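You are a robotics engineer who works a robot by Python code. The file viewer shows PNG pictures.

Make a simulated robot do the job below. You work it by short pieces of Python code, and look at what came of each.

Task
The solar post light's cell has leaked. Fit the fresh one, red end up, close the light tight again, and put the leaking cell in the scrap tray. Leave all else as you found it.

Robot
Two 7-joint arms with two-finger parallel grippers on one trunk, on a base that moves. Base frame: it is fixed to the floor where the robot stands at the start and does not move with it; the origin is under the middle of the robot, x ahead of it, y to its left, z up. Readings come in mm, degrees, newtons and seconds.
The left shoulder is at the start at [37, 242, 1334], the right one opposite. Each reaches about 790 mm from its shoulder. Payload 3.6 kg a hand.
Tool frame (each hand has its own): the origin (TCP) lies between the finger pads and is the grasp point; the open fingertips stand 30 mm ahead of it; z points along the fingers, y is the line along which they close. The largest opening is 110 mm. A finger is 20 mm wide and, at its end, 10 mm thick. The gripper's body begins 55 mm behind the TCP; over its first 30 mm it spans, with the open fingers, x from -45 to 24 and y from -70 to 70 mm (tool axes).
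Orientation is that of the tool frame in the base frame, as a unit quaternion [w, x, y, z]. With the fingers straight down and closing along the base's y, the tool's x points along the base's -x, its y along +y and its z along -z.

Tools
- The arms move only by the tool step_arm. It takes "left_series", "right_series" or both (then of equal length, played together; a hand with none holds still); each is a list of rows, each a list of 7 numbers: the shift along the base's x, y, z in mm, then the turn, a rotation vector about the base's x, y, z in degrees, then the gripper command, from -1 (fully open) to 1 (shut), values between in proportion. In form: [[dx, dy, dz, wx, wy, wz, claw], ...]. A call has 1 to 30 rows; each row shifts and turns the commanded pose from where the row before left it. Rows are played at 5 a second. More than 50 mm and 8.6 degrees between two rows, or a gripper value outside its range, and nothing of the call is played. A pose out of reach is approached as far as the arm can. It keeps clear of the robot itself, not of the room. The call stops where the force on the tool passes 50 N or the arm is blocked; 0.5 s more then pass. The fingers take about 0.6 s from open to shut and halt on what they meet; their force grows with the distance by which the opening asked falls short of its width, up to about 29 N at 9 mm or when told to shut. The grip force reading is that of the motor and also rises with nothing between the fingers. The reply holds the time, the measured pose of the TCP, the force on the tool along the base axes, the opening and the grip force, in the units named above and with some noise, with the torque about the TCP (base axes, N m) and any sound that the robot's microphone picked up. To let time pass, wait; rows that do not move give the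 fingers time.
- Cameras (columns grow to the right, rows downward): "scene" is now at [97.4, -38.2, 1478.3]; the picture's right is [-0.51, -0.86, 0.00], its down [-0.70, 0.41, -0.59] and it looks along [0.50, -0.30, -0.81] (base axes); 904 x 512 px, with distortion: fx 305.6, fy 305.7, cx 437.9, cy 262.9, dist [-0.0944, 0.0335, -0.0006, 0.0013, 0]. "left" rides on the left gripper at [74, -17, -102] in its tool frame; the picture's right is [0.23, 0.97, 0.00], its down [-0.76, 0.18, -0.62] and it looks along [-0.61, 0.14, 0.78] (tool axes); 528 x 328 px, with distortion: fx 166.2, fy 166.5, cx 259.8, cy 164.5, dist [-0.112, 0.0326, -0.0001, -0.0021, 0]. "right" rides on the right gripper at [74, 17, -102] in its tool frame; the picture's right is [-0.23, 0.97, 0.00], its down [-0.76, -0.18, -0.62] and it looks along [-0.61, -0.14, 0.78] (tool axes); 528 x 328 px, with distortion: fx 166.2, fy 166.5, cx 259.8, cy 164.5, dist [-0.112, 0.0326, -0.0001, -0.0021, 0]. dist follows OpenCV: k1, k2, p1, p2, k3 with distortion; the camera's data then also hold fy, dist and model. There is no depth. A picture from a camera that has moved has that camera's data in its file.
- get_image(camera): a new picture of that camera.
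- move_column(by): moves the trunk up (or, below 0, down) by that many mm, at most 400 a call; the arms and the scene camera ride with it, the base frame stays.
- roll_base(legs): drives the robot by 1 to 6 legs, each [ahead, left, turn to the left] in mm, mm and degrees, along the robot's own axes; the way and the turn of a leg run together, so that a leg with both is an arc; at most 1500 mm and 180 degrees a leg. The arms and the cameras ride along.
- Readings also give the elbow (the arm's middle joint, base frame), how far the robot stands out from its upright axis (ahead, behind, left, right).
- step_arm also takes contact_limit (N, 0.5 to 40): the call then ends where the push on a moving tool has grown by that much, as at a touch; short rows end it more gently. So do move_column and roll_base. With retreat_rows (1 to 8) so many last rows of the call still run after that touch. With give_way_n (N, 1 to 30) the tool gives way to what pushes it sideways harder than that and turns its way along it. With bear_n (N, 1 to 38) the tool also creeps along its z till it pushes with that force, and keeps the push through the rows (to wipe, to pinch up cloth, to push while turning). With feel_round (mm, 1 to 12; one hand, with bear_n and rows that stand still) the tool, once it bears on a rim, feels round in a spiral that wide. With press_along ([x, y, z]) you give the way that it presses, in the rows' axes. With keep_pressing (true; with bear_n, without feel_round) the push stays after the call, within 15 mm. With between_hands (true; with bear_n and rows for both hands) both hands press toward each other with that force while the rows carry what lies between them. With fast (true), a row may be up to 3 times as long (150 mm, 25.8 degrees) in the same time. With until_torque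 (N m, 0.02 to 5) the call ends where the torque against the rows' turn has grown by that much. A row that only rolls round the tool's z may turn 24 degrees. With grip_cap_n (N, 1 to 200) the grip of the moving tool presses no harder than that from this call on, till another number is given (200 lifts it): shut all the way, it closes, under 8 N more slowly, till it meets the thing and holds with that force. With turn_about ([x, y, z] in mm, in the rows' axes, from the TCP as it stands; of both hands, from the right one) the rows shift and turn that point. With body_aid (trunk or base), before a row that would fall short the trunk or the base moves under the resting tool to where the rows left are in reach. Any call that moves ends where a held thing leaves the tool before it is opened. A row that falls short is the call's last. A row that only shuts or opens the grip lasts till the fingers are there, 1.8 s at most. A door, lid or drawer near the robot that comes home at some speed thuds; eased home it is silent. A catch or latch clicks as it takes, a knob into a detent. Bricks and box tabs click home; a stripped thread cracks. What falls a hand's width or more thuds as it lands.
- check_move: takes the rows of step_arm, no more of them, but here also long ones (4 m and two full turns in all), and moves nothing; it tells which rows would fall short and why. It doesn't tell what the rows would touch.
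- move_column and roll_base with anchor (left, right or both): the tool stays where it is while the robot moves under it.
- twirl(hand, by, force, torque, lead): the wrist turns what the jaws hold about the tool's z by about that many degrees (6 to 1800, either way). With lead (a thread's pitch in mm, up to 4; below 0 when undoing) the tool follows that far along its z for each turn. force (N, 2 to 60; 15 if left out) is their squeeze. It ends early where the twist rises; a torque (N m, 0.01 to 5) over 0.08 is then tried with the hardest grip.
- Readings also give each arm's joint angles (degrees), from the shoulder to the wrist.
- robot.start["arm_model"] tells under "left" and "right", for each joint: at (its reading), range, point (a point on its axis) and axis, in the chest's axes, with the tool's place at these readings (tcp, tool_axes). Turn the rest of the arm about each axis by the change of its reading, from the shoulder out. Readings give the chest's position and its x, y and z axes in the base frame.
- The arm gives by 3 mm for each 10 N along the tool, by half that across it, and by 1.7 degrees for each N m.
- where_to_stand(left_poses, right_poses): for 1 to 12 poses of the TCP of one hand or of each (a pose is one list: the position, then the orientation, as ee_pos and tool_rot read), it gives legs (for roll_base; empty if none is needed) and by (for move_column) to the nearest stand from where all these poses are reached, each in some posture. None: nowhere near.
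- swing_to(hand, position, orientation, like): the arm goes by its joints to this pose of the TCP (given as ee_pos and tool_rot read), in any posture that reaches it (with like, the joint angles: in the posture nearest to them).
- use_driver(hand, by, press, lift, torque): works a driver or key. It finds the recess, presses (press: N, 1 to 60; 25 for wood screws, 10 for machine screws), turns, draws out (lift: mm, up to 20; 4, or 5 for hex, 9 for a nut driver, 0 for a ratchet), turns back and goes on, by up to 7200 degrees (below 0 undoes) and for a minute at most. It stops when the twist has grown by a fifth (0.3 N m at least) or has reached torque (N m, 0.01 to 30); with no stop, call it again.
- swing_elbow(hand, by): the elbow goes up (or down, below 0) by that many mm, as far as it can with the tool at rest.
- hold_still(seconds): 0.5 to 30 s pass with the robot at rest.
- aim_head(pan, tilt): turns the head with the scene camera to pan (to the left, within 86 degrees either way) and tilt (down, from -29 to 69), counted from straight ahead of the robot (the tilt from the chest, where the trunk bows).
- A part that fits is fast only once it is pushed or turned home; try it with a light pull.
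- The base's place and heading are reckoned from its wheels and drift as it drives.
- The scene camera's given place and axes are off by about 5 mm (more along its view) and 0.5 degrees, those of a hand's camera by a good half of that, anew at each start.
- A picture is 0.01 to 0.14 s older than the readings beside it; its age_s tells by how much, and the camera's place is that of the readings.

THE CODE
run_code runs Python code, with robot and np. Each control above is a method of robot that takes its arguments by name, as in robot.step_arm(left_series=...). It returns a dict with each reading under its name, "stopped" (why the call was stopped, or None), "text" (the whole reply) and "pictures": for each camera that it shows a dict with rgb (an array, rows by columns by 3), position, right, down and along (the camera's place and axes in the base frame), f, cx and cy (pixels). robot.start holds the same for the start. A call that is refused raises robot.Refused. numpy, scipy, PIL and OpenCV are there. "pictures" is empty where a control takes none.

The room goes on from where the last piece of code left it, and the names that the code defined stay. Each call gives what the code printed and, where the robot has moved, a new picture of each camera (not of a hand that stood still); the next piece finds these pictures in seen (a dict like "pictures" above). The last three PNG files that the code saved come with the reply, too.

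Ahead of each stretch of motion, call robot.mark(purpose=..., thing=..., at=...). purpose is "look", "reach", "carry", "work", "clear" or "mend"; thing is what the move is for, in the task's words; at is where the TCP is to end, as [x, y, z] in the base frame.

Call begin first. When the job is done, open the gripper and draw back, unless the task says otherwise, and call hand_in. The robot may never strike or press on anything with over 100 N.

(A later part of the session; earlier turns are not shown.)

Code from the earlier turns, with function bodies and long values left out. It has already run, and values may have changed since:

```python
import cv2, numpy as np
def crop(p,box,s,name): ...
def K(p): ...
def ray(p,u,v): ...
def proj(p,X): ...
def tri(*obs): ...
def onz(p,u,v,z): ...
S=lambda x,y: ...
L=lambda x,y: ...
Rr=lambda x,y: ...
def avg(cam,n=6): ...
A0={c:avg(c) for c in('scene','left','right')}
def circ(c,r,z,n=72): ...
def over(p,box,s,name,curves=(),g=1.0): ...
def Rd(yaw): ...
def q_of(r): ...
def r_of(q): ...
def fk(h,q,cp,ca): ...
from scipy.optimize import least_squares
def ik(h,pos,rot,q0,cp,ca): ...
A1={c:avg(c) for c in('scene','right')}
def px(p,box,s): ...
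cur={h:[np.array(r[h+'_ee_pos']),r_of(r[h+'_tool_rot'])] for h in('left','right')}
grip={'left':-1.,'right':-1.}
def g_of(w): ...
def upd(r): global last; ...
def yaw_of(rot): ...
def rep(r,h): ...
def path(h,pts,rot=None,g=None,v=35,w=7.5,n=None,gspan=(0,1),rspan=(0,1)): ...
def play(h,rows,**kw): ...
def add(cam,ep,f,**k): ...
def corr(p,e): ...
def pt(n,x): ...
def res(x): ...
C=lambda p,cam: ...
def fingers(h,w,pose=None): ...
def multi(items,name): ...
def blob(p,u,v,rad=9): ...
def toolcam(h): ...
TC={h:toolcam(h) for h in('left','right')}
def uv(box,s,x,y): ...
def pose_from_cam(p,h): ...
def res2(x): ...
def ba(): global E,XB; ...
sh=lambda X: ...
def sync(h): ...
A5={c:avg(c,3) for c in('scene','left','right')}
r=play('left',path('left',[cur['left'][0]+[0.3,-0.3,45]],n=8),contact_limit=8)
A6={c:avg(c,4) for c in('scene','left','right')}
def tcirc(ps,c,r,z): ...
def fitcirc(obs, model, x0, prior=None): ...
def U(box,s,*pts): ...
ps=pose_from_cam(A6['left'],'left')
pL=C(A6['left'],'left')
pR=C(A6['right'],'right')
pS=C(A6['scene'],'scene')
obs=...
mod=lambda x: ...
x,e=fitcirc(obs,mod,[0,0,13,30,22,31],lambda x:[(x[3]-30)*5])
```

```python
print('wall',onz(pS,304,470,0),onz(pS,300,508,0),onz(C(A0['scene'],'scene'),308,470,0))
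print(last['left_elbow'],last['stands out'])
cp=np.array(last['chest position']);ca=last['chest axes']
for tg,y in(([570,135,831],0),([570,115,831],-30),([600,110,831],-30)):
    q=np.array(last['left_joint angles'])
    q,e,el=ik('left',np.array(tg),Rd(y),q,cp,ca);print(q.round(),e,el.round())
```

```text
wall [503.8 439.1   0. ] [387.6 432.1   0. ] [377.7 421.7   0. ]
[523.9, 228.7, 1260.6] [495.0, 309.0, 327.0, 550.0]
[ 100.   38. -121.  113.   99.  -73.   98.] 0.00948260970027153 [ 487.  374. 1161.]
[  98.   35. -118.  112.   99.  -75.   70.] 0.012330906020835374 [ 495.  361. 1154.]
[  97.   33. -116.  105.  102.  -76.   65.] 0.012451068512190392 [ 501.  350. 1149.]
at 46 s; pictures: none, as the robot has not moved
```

```python
def yz(*obs):
    A=[];b=[]
    for p,u,v in obs:
        o,d=ray(p,u,v);n=np.array([d[2],-d[1]]);n/=np.linalg.norm(n);A.append(n);b.append(n@o[1:])
    return np.linalg.lstsq(np.array(A),np.array(b),rcond=None)[0].round()
l0=C(A0['left'],'left')
print('floor line',yz((pS,304,470),(l0,305,22)),'dado',yz((pS,208,478),(l0,350,25)))
over(l0,(260,0,420,120),6,'a.png',g=.6);over(pS,(100,380,360,512),4,'b.png',g=.6)
```

```text
floor line [427.  34.] dado [457. 534.]
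at 46 s; pictures: a.png, b.png
```

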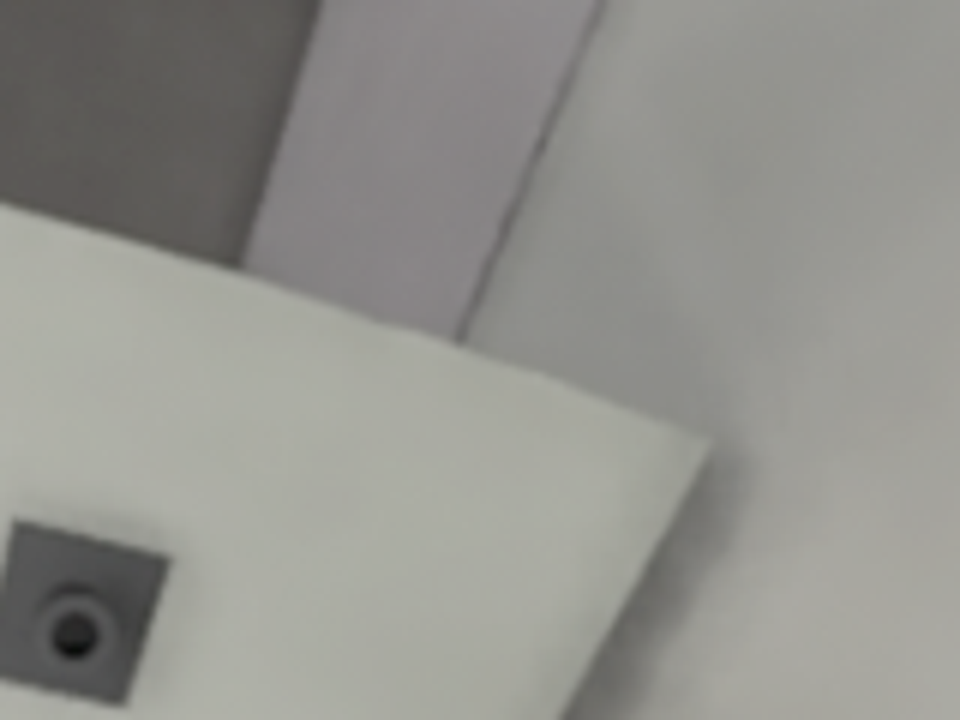

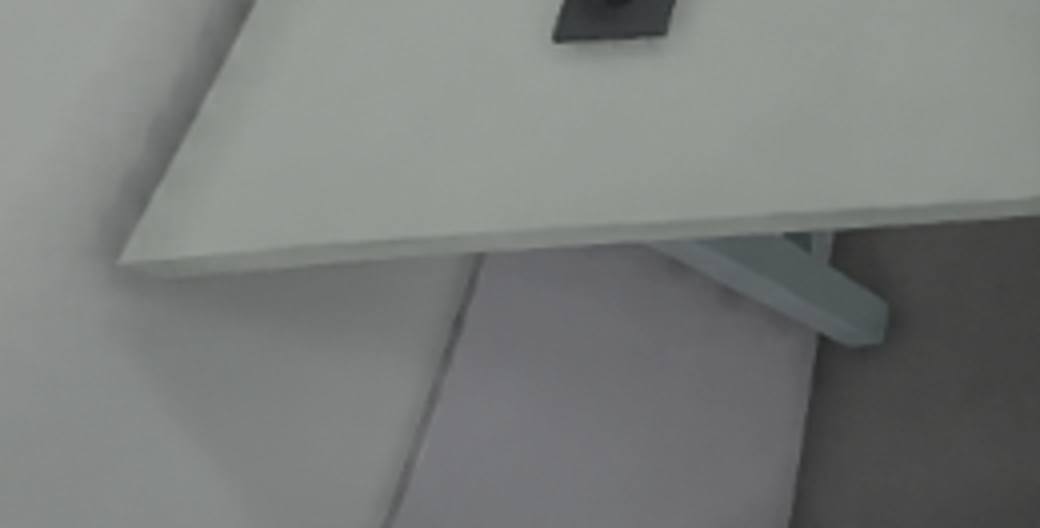

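```python
OFF={'left':np.array([.5,.9,1.4]),'right':np.array([0,0,1.4])}
def sync(h,quiet=False):
    p=robot.get_image(camera=h)['pictures'][h];pc=pose_from_cam(p,h)
    rd=np.array(last[h+'_ee_pos']);DIF[h].append(pc[0]-rd)
    cur[h]=[(pc[0]+rd+OFF[h])/2,r_of(last[h+'_tool_rot'])]
    if not quiet: print('pose',h,cur[h][0].round(1),'cam-rd',(pc[0]-rd).round(1),'elbow',last[h+'_elbow'],'out',last['stands out'])
    return p
DIF={'left':[],'right':[]}
sync('left')
RP=np.array([620.,100.])
robot.mark(purpose='carry',thing="solar post light's retaining ring",at=[620,100,831])
p0=cur['left'][0]
rows=path('left',[[603,20,982],[617,88,935],[*RP,880],[*RP,840]],Rd(-25),rspan=(0,.9),w=8.4)
print(len(rows),robot.check_move(left_series=rows)['text'])
r=play('left',rows);sync('left')
if not r['stopped']:
    r=play('left',[[0,0,-2,0,0,0,1]]*2+[[0,0,-1.2,0,0,0,1]]*10,contact_limit=3);sync('left')
```

```text
pose left [590.1 -37.9 980.3] cam-rd [1.3 2.4 1.4] elbow [523.9, 228.7, 1260.6] out [495.0, 309.0, 327.0, 550.0]
13 every row is in reach
t 49.9 stopped None | left [619.1, 98.8, 837.9] yaw -24.6 z [-0.003  0.003 -1.   ] F [0.3, 0.2, -1.0] T [0.0, 0.02, -0.02] w 57.1 g 28.0 q [92.1, 31.7, -107.2, 99.5, 104.5, -83.9, 69.9]
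  > left joints allow a turn about the tool's z of: [240.0, -120.0]
pose left [620.4  99.4 839.3] cam-rd [2.  0.3 1.4] elbow [503.6, 342.4, 1131.8] out [525.0, 309.0, 452.0, 550.0]
t 52.2 stopped stopped in row 9 (left hand): the force on the tool changed by as much as was asked; the commanded pose now lies on the row's line, as far along as the tool got | left [618.6, 98.5, 830.7] yaw -24.6 z [-0.004  0.001 -1.   ] F [-1.0, 0.3, 1.6] T [-0.06, 0.03, -0.04] w 57.1 g 29.1 q [91.0, 31.4, -107.3, 98.6, 103.4, -83.1, 69.3]
  > left joints allow a turn about the tool's z of: [240.0, -110.0]
  > stopped in row 9 (left hand): the force on the tool changed by as much as was asked; the commanded pose now lies on the row's line, as far along as the tool got
pose left [620.   99.7 832. ] cam-rd [2.3 1.5 1.2] elbow [499.4, 342.0, 1125.0] out [526.0, 309.0, 451.0, 550.0]
at 52 s; pictures: scene, left
```

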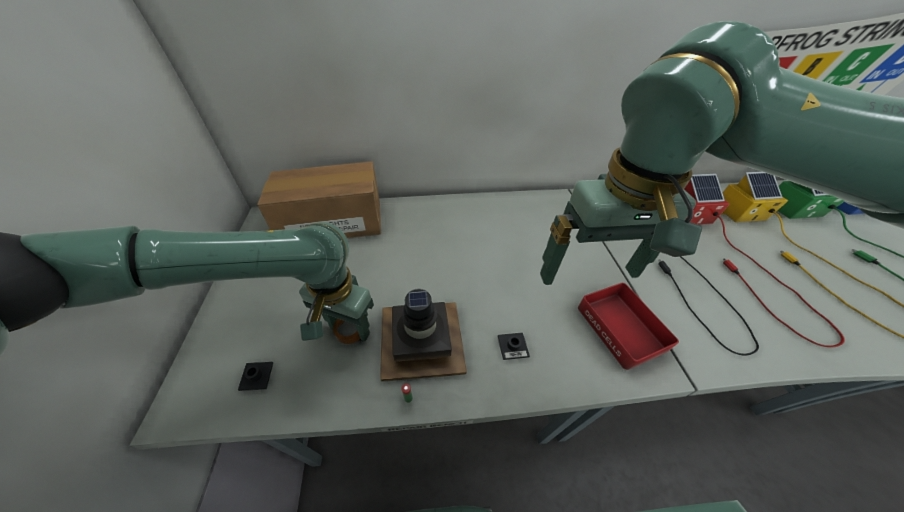

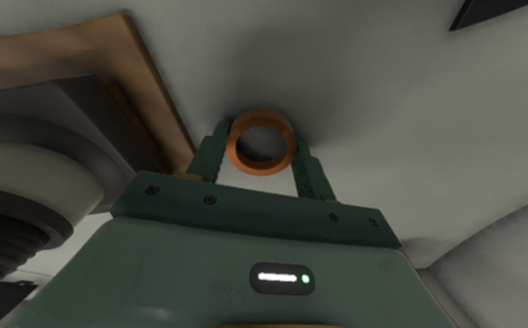

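```python
ring_set=[cur['left'][0].copy(),cur['left'][1]]
A7={c:avg(c,6) for c in('scene','left','right')}
over(C(A7['left'],'left'),(0,110,160,328),5,'a.png',g=.5)
over(C(A7['scene'],'scene'),(390,280,450,350),14,'b.png',g=.45)
over(C(A7['right'],'right'),(360,65,440,130),14,'c.png',g=.45)
```

```text
at 52 s; pictures: a.png, b.png, c.png
```

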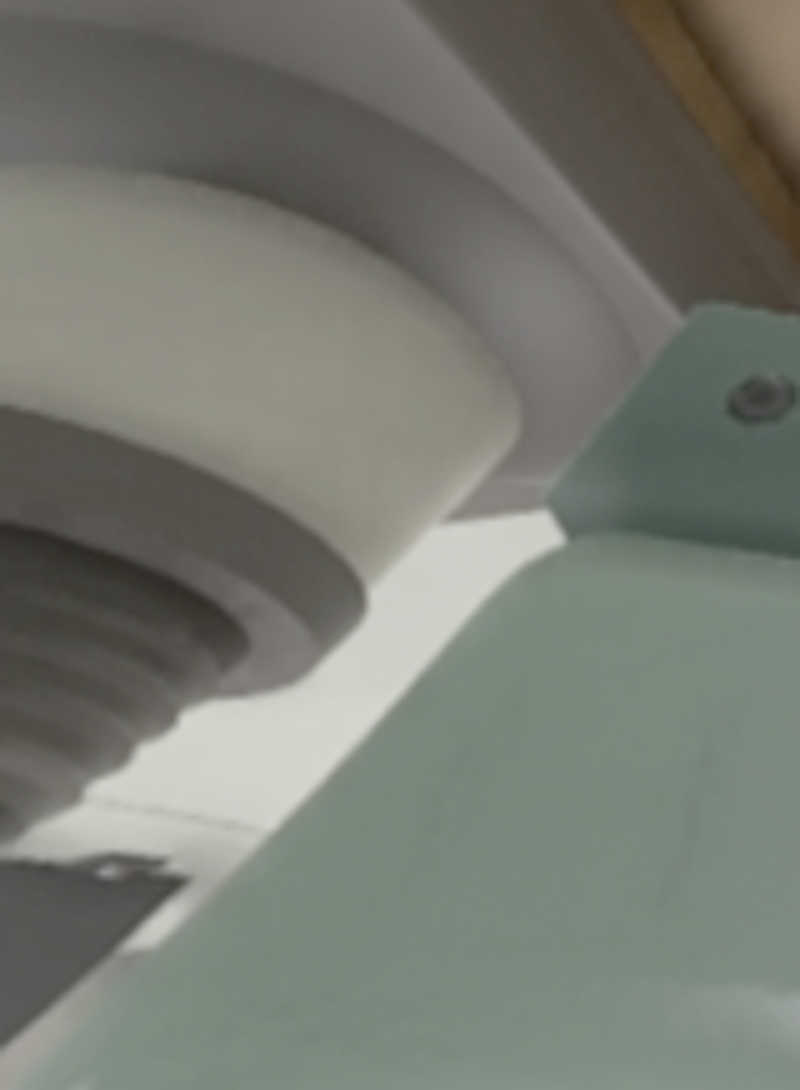

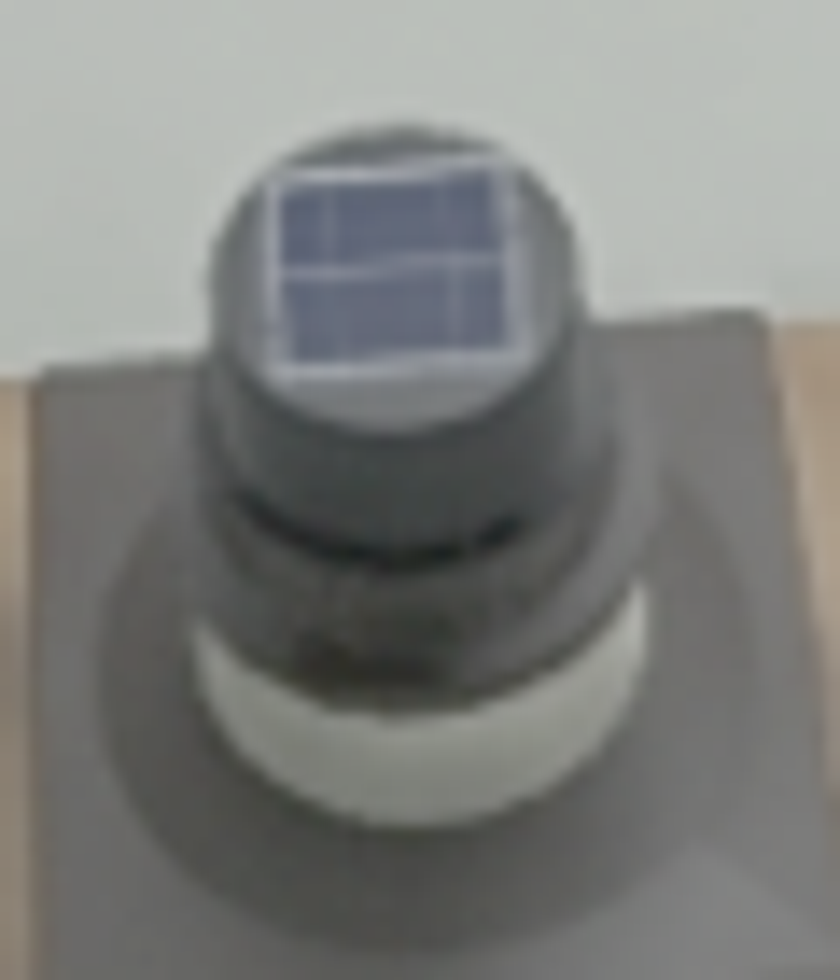

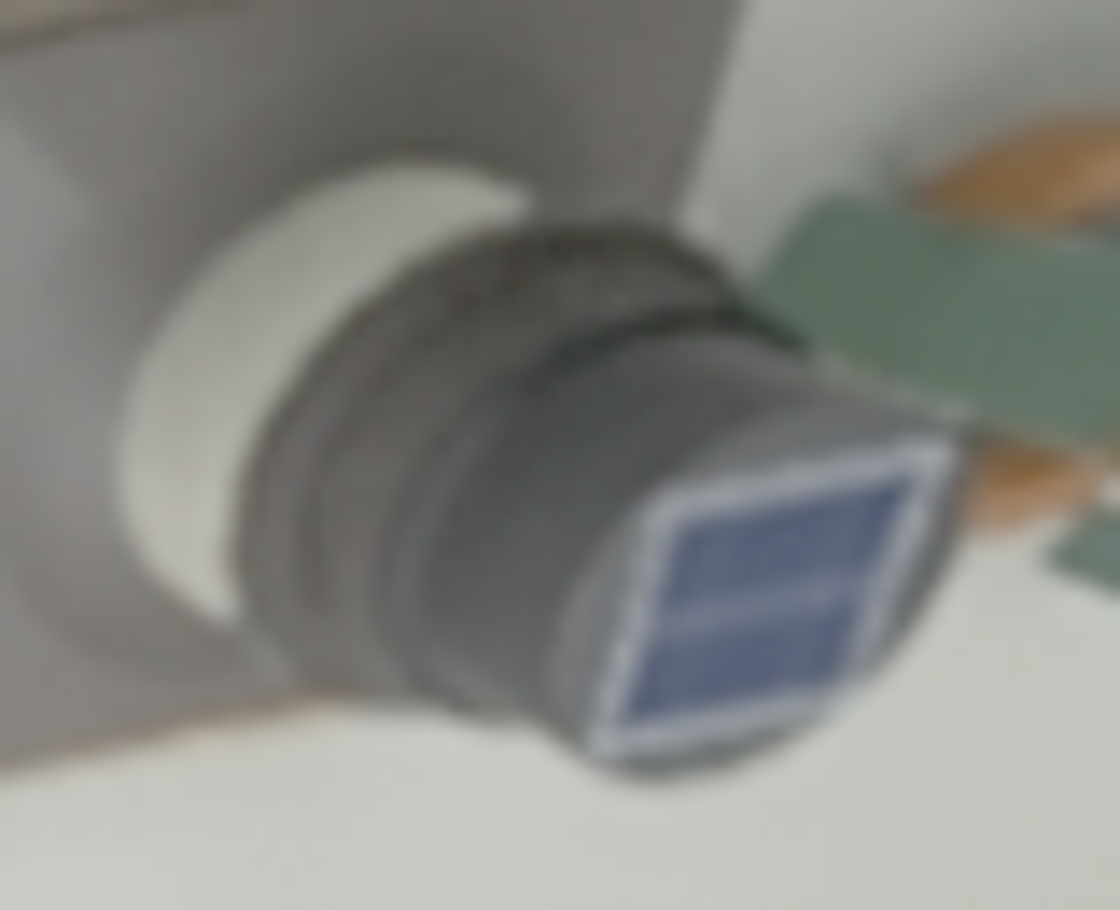

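```python
AX=np.array([592.0,-39.0])
robot.mark(purpose='clear',thing="solar post light's retaining ring",at=[620,100,832])
r=play('left',[[0,0,0,0,0,0,g_of(70)]]);sync('left')
ringpic=avg('left',3)
robot.mark(purpose='reach',thing="solar post light's solar head",at=[592,-39,941])
rows=path('left',[[*RP,890],[616,80,955],[603,15,985],[*AX,972],[*AX,941]],Rd(-25),n=15)
print(np.round(cur['left'][0]+np.cumsum(np.array(rows)[:,:3],0)))
r=play('left',rows);sync('left')
A8={c:avg(c,4) for c in('left',)}
cs=[circ(AX,20.5,931),circ(AX,23.5,906),circ(AX,29,884)]
over(C(A8['left'],'left'),(170,70,360,210),6,'a.png',cs,g=.5)
```

```text
t 52.9 stopped None | left [618.8, 99.5, 829.5] yaw -24.6 z [-0.004  0.001 -1.   ] F [-0.2, 0.0, 1.8] T [-0.04, 0.04, -0.01] w 70.4 g 0.1 q [91.0, 31.5, -107.3, 98.8, 103.3, -83.1, 69.4]
  > left joints allow a turn about the tool's z of: [240.0, -110.0]
pose left [619.1 100.4 831.4] cam-rd [0.1 0.9 2.4] elbow [499.4, 342.0, 1125.0] out [525.0, 309.0, 452.0, 550.0]
[[619. 100. 835.]
 [620. 100. 846.]
 [620. 100. 862.]
 [620. 100. 882.]
 [620.  98. 906.]
 [618.  91. 934.]
 [616.  79. 956.]
 [611.  57. 973.]
 [606.  28. 983.]
 [600.   0. 984.]
 [594. -28. 979.]
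 [592. -39. 972.]
 [592. -39. 958.]
 [592. -39. 946.]
 [592. -39. 941.]]
t 56.4 stopped None | left [592.2, -39.4, 939.7] yaw -25.1 z [ 0.002 -0.    -1.   ] F [0.1, 0.3, -0.1] T [-0.01, -0.01, 0.04] w 70.4 g 0.0 q [105.5, 11.3, -105.0, 97.2, 121.3, -90.1, 85.9]
  > left joints allow a turn about the tool's z of: [290.0, -130.0]
pose left [592.  -38.7 941.3] cam-rd [-0.9  0.5  1.7] elbow [535.5, 234.6, 1202.6] out [499.0, 309.0, 335.0, 551.0]
at 56 s; pictures: scene, left, a.png
```

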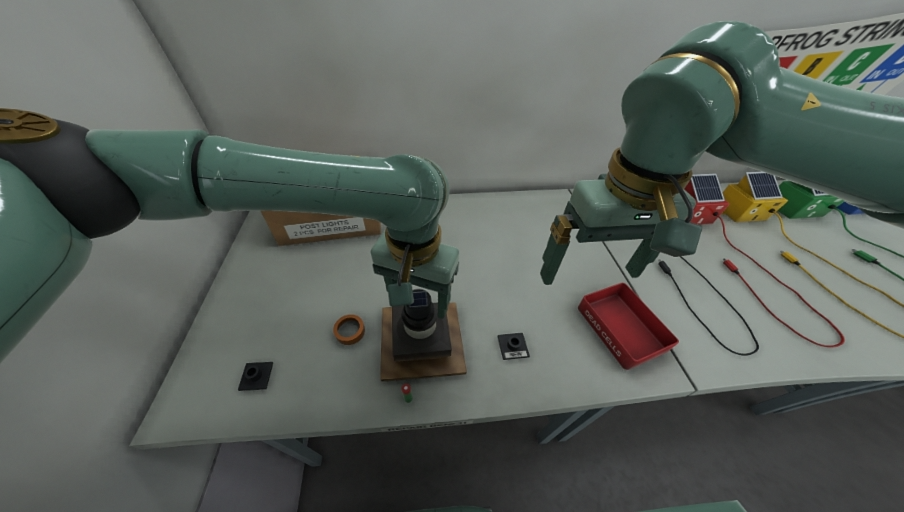

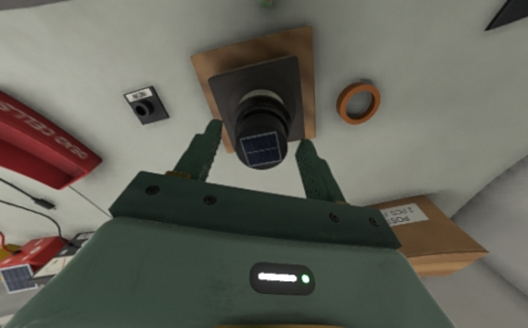

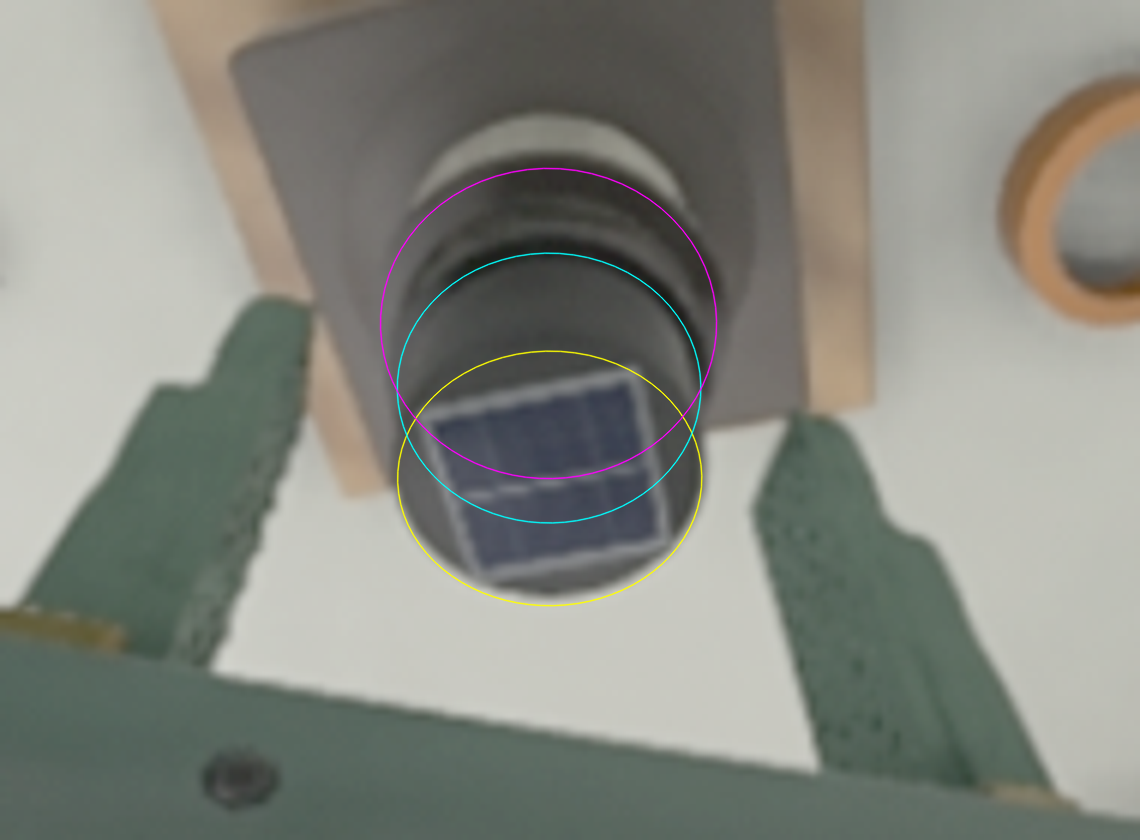

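```python
r=play('left',[[0,0,0,0,0,0,1]]);sync('left')
head_seat=[cur['left'][0].copy(),cur['left'][1]];head_pic=avg('left',4)
robot.mark(purpose='carry',thing="solar post light's solar head",at=[592,-39,1000])
r=play('left',path('left',[cur['left'][0]+[0,0,58]],n=10),contact_limit=12);sync('left')
A9={c:avg(c,5) for c in('scene','left','right')}
over(C(A9['left'],'left'),(170,50,360,210),6,'a.png',g=.5)
over(C(A9['scene'],'scene'),(380,255,460,355),10,'b.png',g=.5)
over(C(A9['right'],'right'),(350,55,490,160),8,'c.png',g=.5)
```

```text
t 57.0 stopped None | left [592.1, -39.6, 939.6] yaw -25.2 z [ 0.006 -0.001 -1.   ] F [0.1, -0.3, 0.1] T [0.0, 0.03, 0.0] w 40.9 g 29.2 q [105.6, 11.3, -105.1, 97.6, 120.7, -89.9, 86.3]
  > left joints allow a turn about the tool's z of: [290.0, -130.0]
pose left [592.  -38.5 941.1] cam-rd [-0.7  1.2  1.7] elbow [535.5, 234.6, 1202.6] out [497.0, 309.0, 335.0, 551.0]
t 60.0 stopped None | left [591.5, -40.6, 998.6] yaw -25.2 z [ 0.006 -0.001 -1.   ] F [-0.6, 0.1, -1.1] T [0.0, 0.0, -0.02] w 40.9 g 28.9 q [112.5, 11.9, -102.5, 98.0, 129.6, -94.1, 86.7]
  > left joints allow a turn about the tool's z of: [300.0, -120.0]
pose left [592.5 -39.  999.9] cam-rd [1.5 2.2 1.1] elbow [530.2, 239.8, 1238.3] out [497.0, 309.0, 336.0, 550.0]
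at 60 s; pictures: scene, left, a.png, b.png, c.png
```

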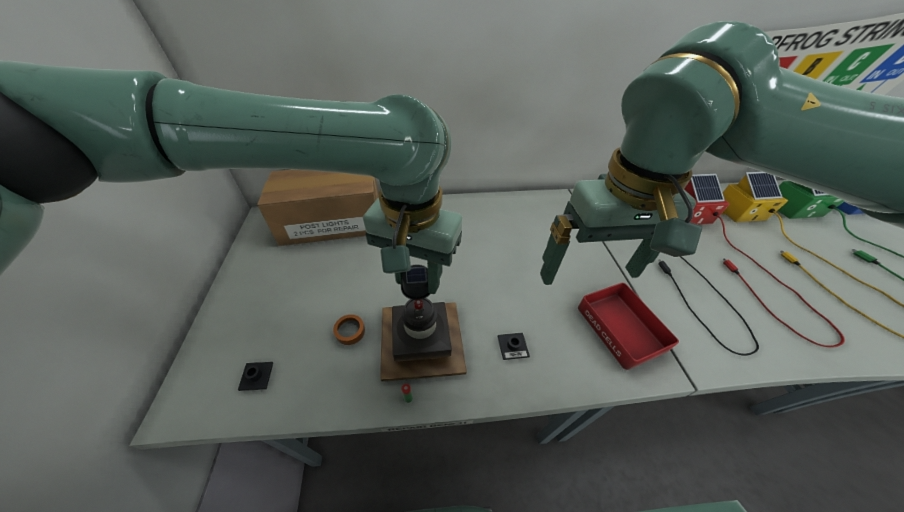

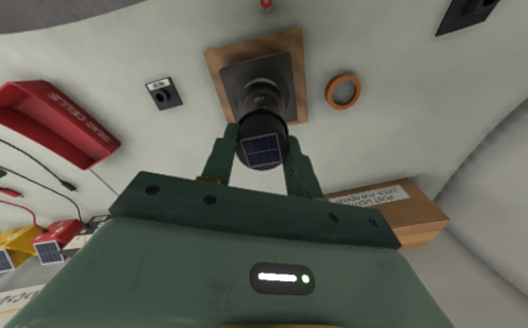

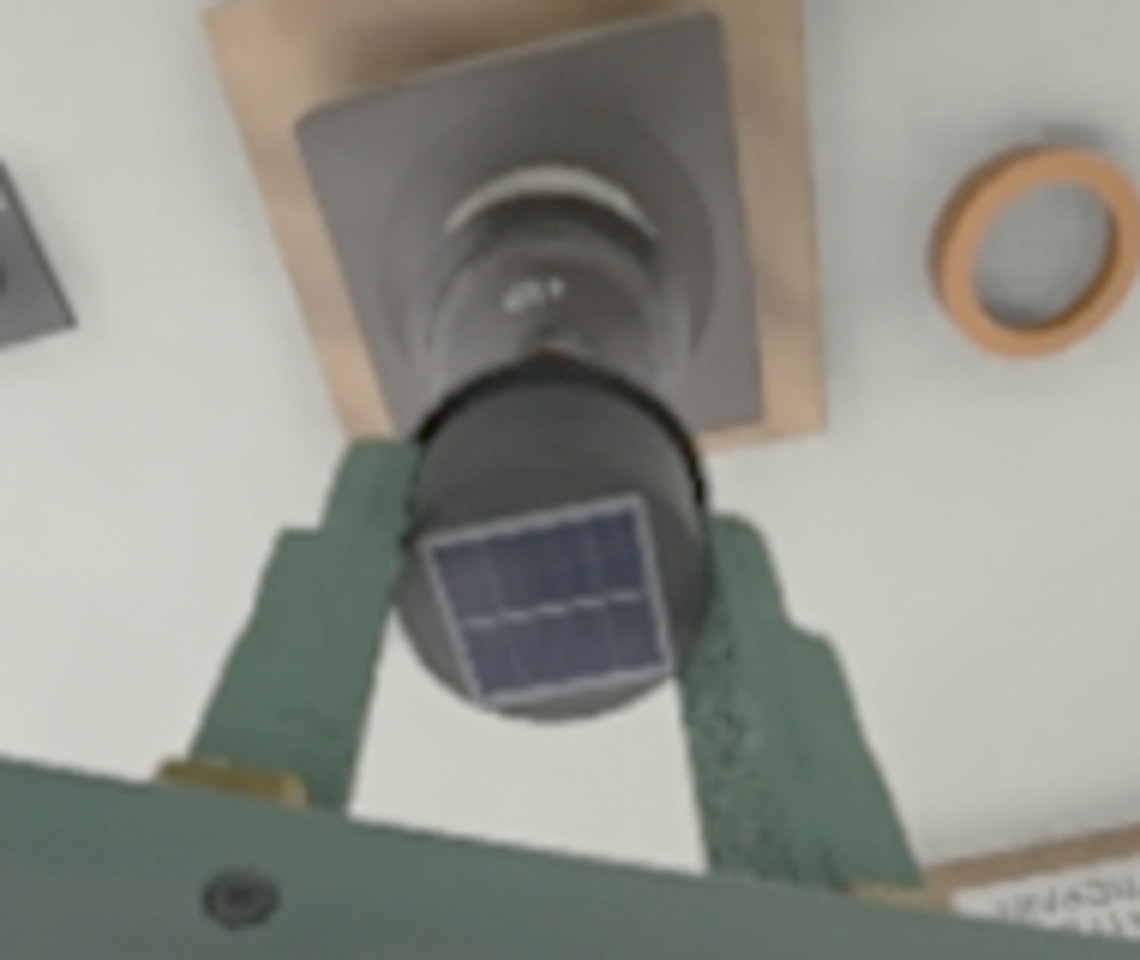

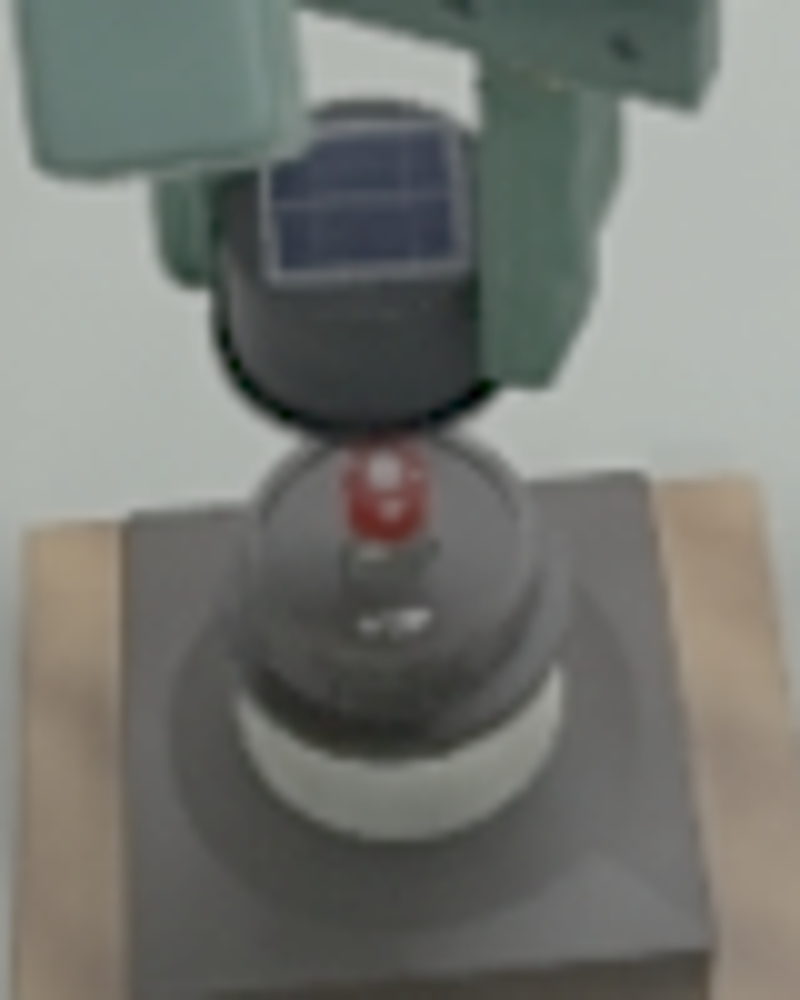

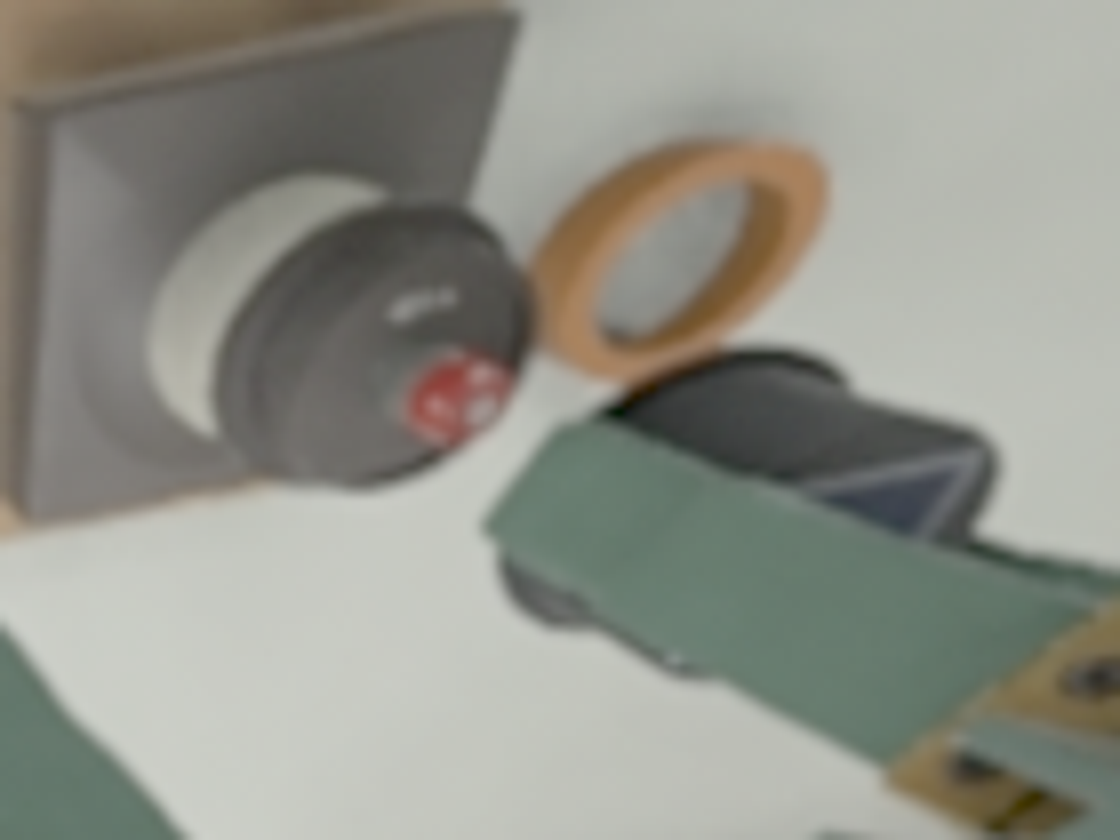

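```python
pS=C(A9['scene'],'scene');pR=C(A9['right'],'right')
print('old cell top',tri((pS,*uv((380,255),10,382,467)),(pR,*uv((350,55),8,482,410))))
print('text',tri((pS,*uv((380,255),10,368,625)),(pR,*uv((350,55),8,446,297)),(C(A9['left'],'left'),*uv((170,50),6,556,289))))
sync('right')
robot.mark(purpose='reach',thing="leaking cell",at=[592,-39,938])
n=13
rl=path('left',[[680,150,1000]],n=9);rl+=[[0,0,0,0,0,0,1.]]*(n-len(rl))
rr=[[0,0,0,0,0,0,-1.]]+path('right',[[575,-100,1010],[*AX,975]],Rd(-20),g_of(36),n=n-1)
print(robot.check_move(left_series=rl,right_series=rr)['text'])
q,e,el=ik('left',np.array([680,150,1000]),Rd(-25),np.array(last['left_joint angles']),cp,ca);print(el)
```

```text
old cell top (array([592.5, -39.3, 923.2]), [0.7, 0.7])
text (array([578.5, -34.4, 900. ]), [0.8, 0.4, 0.8])
pose right [ 541.2 -265.3 1055. ] cam-rd [-0.7 -1.9  1.4] elbow [424.9, -521.0, 1177.6] out [497.0, 309.0, 336.0, 550.0]
every row is in reach
[ 488.92746347  366.16897581 1214.25553919]
at 60 s; pictures: scene
```

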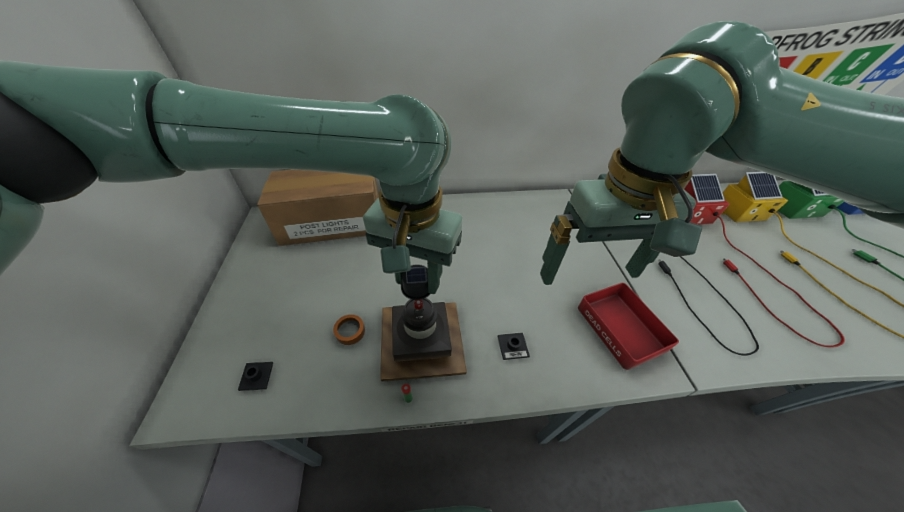

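```python
PK=[730,135,1000]
q,e,el=ik('left',np.array(PK),Rd(-25),np.array(last['left_joint angles']),cp,ca);print(el,e)
rl=path('left',[PK],n=10);rl+=[[0,0,0,0,0,0,1.]]*(n-len(rl))
t=robot.check_move(left_series=rl,right_series=rr)['text'];print(t)
if el[1]<350 and 'every' in t:
    r=robot.step_arm(left_series=rl,right_series=rr);grip['right']=rr[-1][6];rep(r,'left');rep(r,'right');sync('left');sync('right')
    B0={c:avg(c,5) for c in('scene','right','left')}
    cs=[circ(AX,7.2,922),circ(AX,7.2,900),circ(AX,23,903),circ(AX,29,884)]
    over(C(B0['right'],'right'),(200,60,310,160),10,'a.png',cs+fingers('right',36),g=.5)
    over(C(B0['right'],'right'),(200,60,310,160),10,'b.png',g=.5)
    over(C(B0['scene'],'scene'),(380,255,460,355),10,'c.png',cs+fingers('right',36),g=.5)
```

```text
[ 511.76089346  324.54663535 1206.57774197] 0.006571754840840949
every row is in reach
t 63.8 stopped None | left [729.6, 133.6, 995.3] yaw -25.2 z [ 0.006 -0.001 -1.   ] F [0.1, -0.2, -0.9] T [-0.02, -0.02, 0.01] w 40.9 g 28.8 q [106.9, 28.3, -100.0, 76.5, 129.9, -102.8, 54.2]
  > left joints allow a turn about the tool's z of: [260.0, -140.0]
  > right joints allow a turn about the tool's z of: [300.0, -60.0]
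t 63.8 stopped None | right [591.8, -38.7, 974.5] yaw -19.8 z [-0.006  0.003 -1.   ] F [-0.1, 0.2, -0.5] T [-0.05, 0.03, 0.0] w 35.6 g 0.0 q [88.8, 12.2, -79.2, 97.9, -141.8, 123.8, -119.2]
  > left joints allow a turn about the tool's z of: [260.0, -140.0]
  > right joints allow a turn about the tool's z of: [300.0, -60.0]
pose left [730.1 134.4 997.3] cam-rd [0.5 0.8 2.7] elbow [511.8, 327.2, 1205.3] out [633.0, 309.0, 436.0, 337.0]
pose right [591.6 -39.  976.1] cam-rd [-0.3 -0.6  1.8] elbow [531.5, -318.2, 1121.3] out [633.0, 309.0, 436.0, 337.0]
at 64 s; pictures: scene, right, left, a.png, b.png, c.png
```

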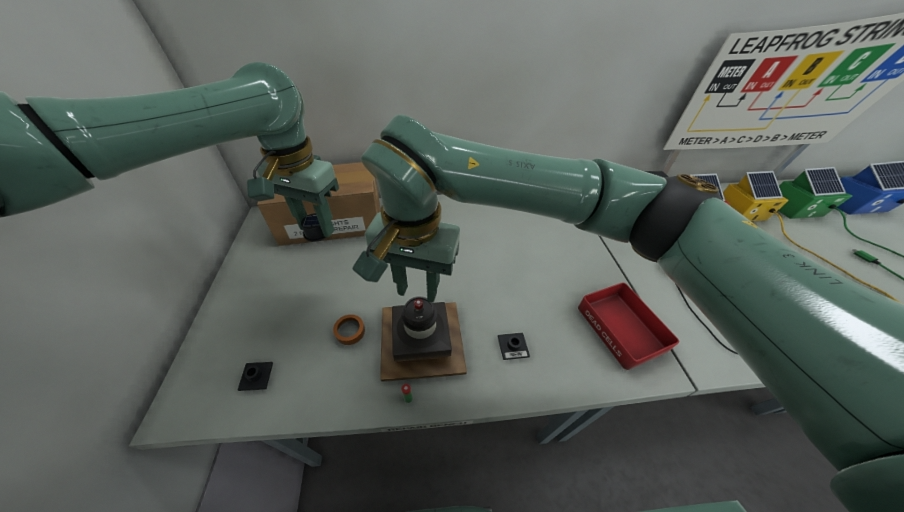

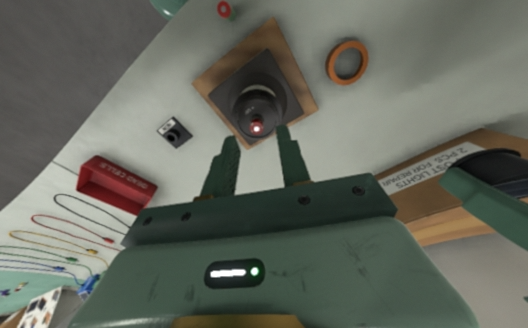

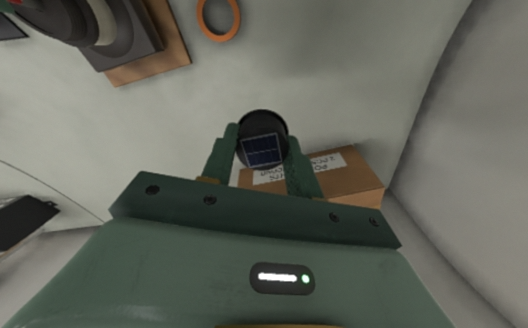

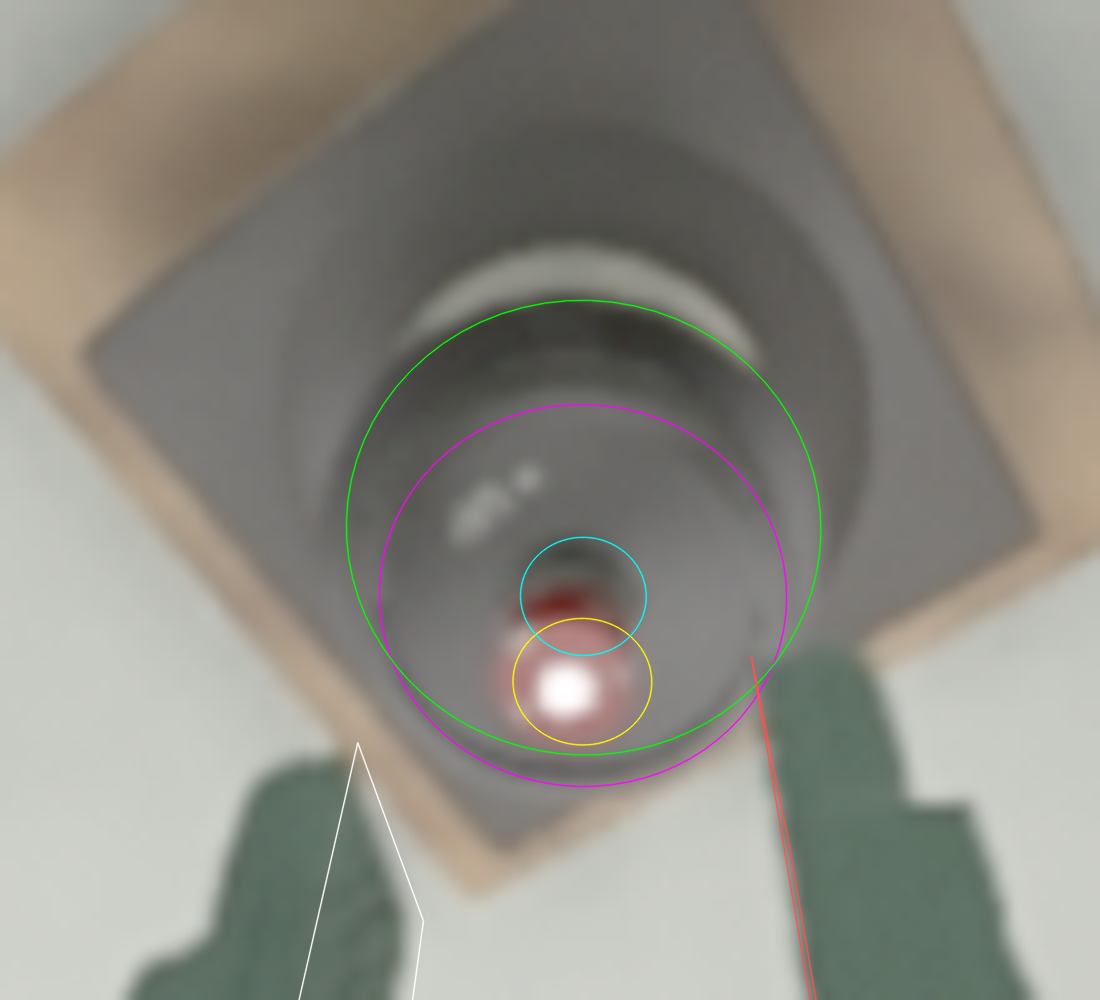

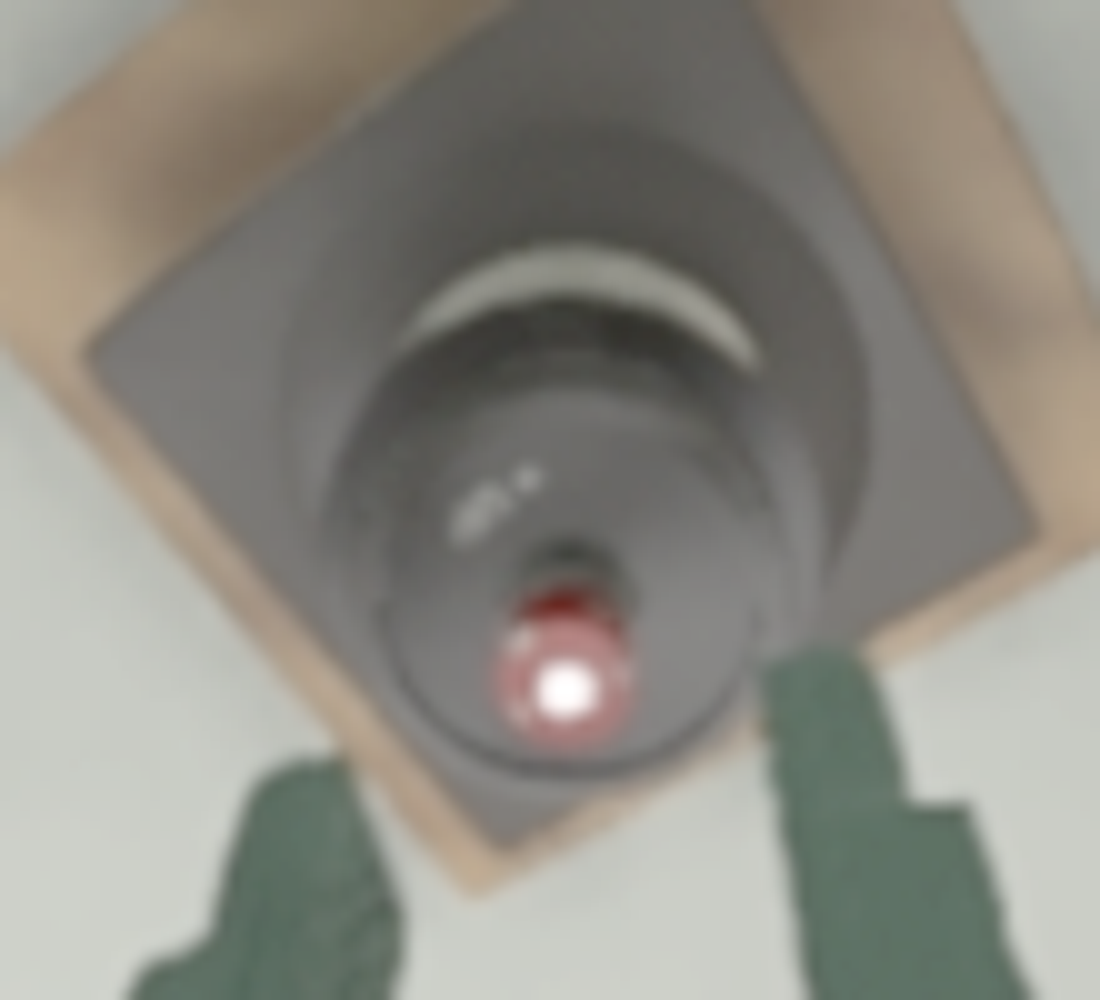

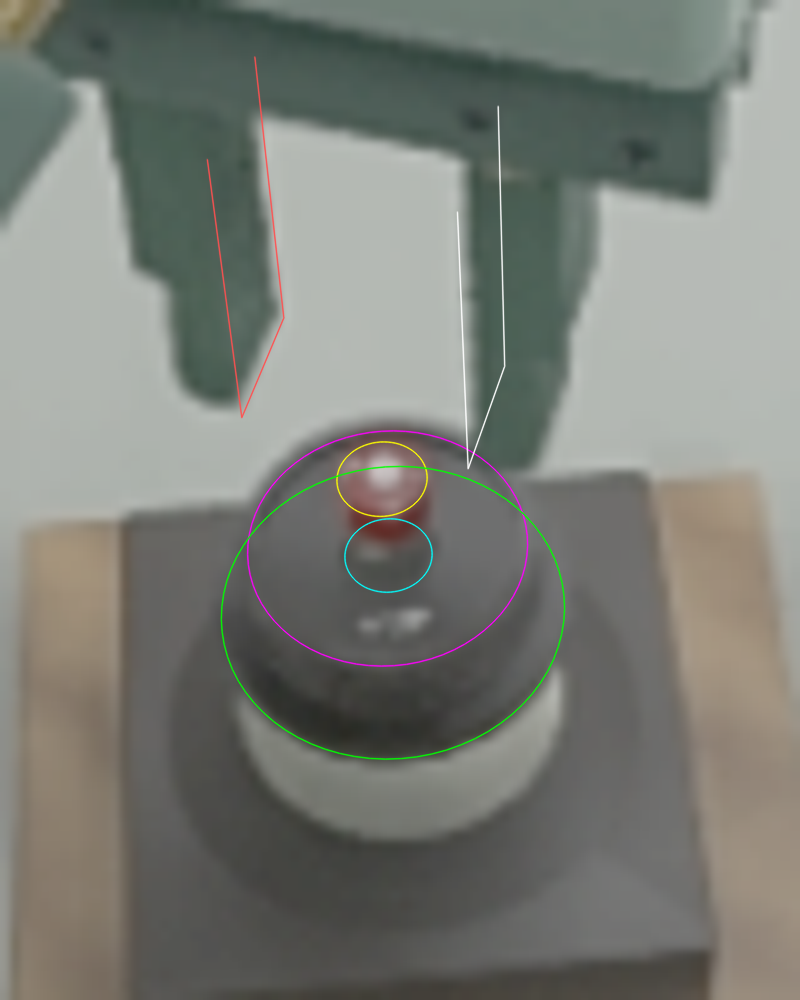

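```python
TCc={h:corr(TC[h],E[h]) for h in TC}
def intool(h,u,v,zw):
    o,d=ray(TCc[h],u,v);p,rt=cur[h];o=p+rt.apply(o);d=rt.apply(d);return o+d*(zw-o[2])/d[2]
def tpic(h,p):
    q=dict(TCc[h]);q['rgb']=p['rgb'];return q
X=intool('right',*uv((200,60),10,566,690),923.2);print(X, intool('right',*uv((200,60),10,572,586),903))
robot.mark(purpose='reach',thing="leaking cell",at=[float(X[0]),float(X[1]),937])
r=play('right',path('right',[[X[0],X[1],937]],Rd(-20),g_of(28),n=5));sync('right')
pre=avg('right',3)
if not r['stopped']:
    r=play('right',[[0,0,0,0,0,0,1]],grip_cap_n=18);sync('right')
old_seat=[cur['right'][0].copy(),cur['right'][1]]
B1={c:avg(c,5) for c in('right',)}
multi([(pre,(220,80,295,170),8,.5),(B1['right'],(220,80,295,170),8,.5)],'a.png')
```

```text
[591.19167226 -40.13499156 923.2       ] [588.98785995 -38.20245505 903.        ]
t 65.3 stopped None | right [590.8, -41.0, 935.6] yaw -20.4 z [ 0.002 -0.002 -1.   ] F [-1.2, -1.1, 1.3] T [-0.03, 0.02, -0.02] w 27.0 g 0.5 q [84.8, 12.7, -81.6, 97.5, -143.9, 119.5, -117.1]
  > right joints allow a turn about the tool's z of: [300.0, -70.0]
pose right [591.8 -40.5 937.2] cam-rd [2.  1.  1.8] elbow [527.7, -320.6, 1101.5] out [633.0, 309.0, 436.0, 338.0]
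t 66.6 stopped None | right [590.7, -39.4, 935.9] yaw -20.5 z [ 0.008 -0.001 -1.   ] F [0.7, 0.3, 0.0] T [0.05, -0.02, 0.04] w 12.9 g 16.9 q [84.9, 12.6, -81.8, 97.9, -144.2, 119.4, -116.6]
  > right joints allow a turn about the tool's z of: [300.0, -70.0]
pose right [591.  -39.2 936.6] cam-rd [0.6 0.3 0.1] elbow [528.4, -319.4, 1095.4] out [633.0, 309.0, 436.0, 338.0]
at 67 s; pictures: scene, right, a.png
```

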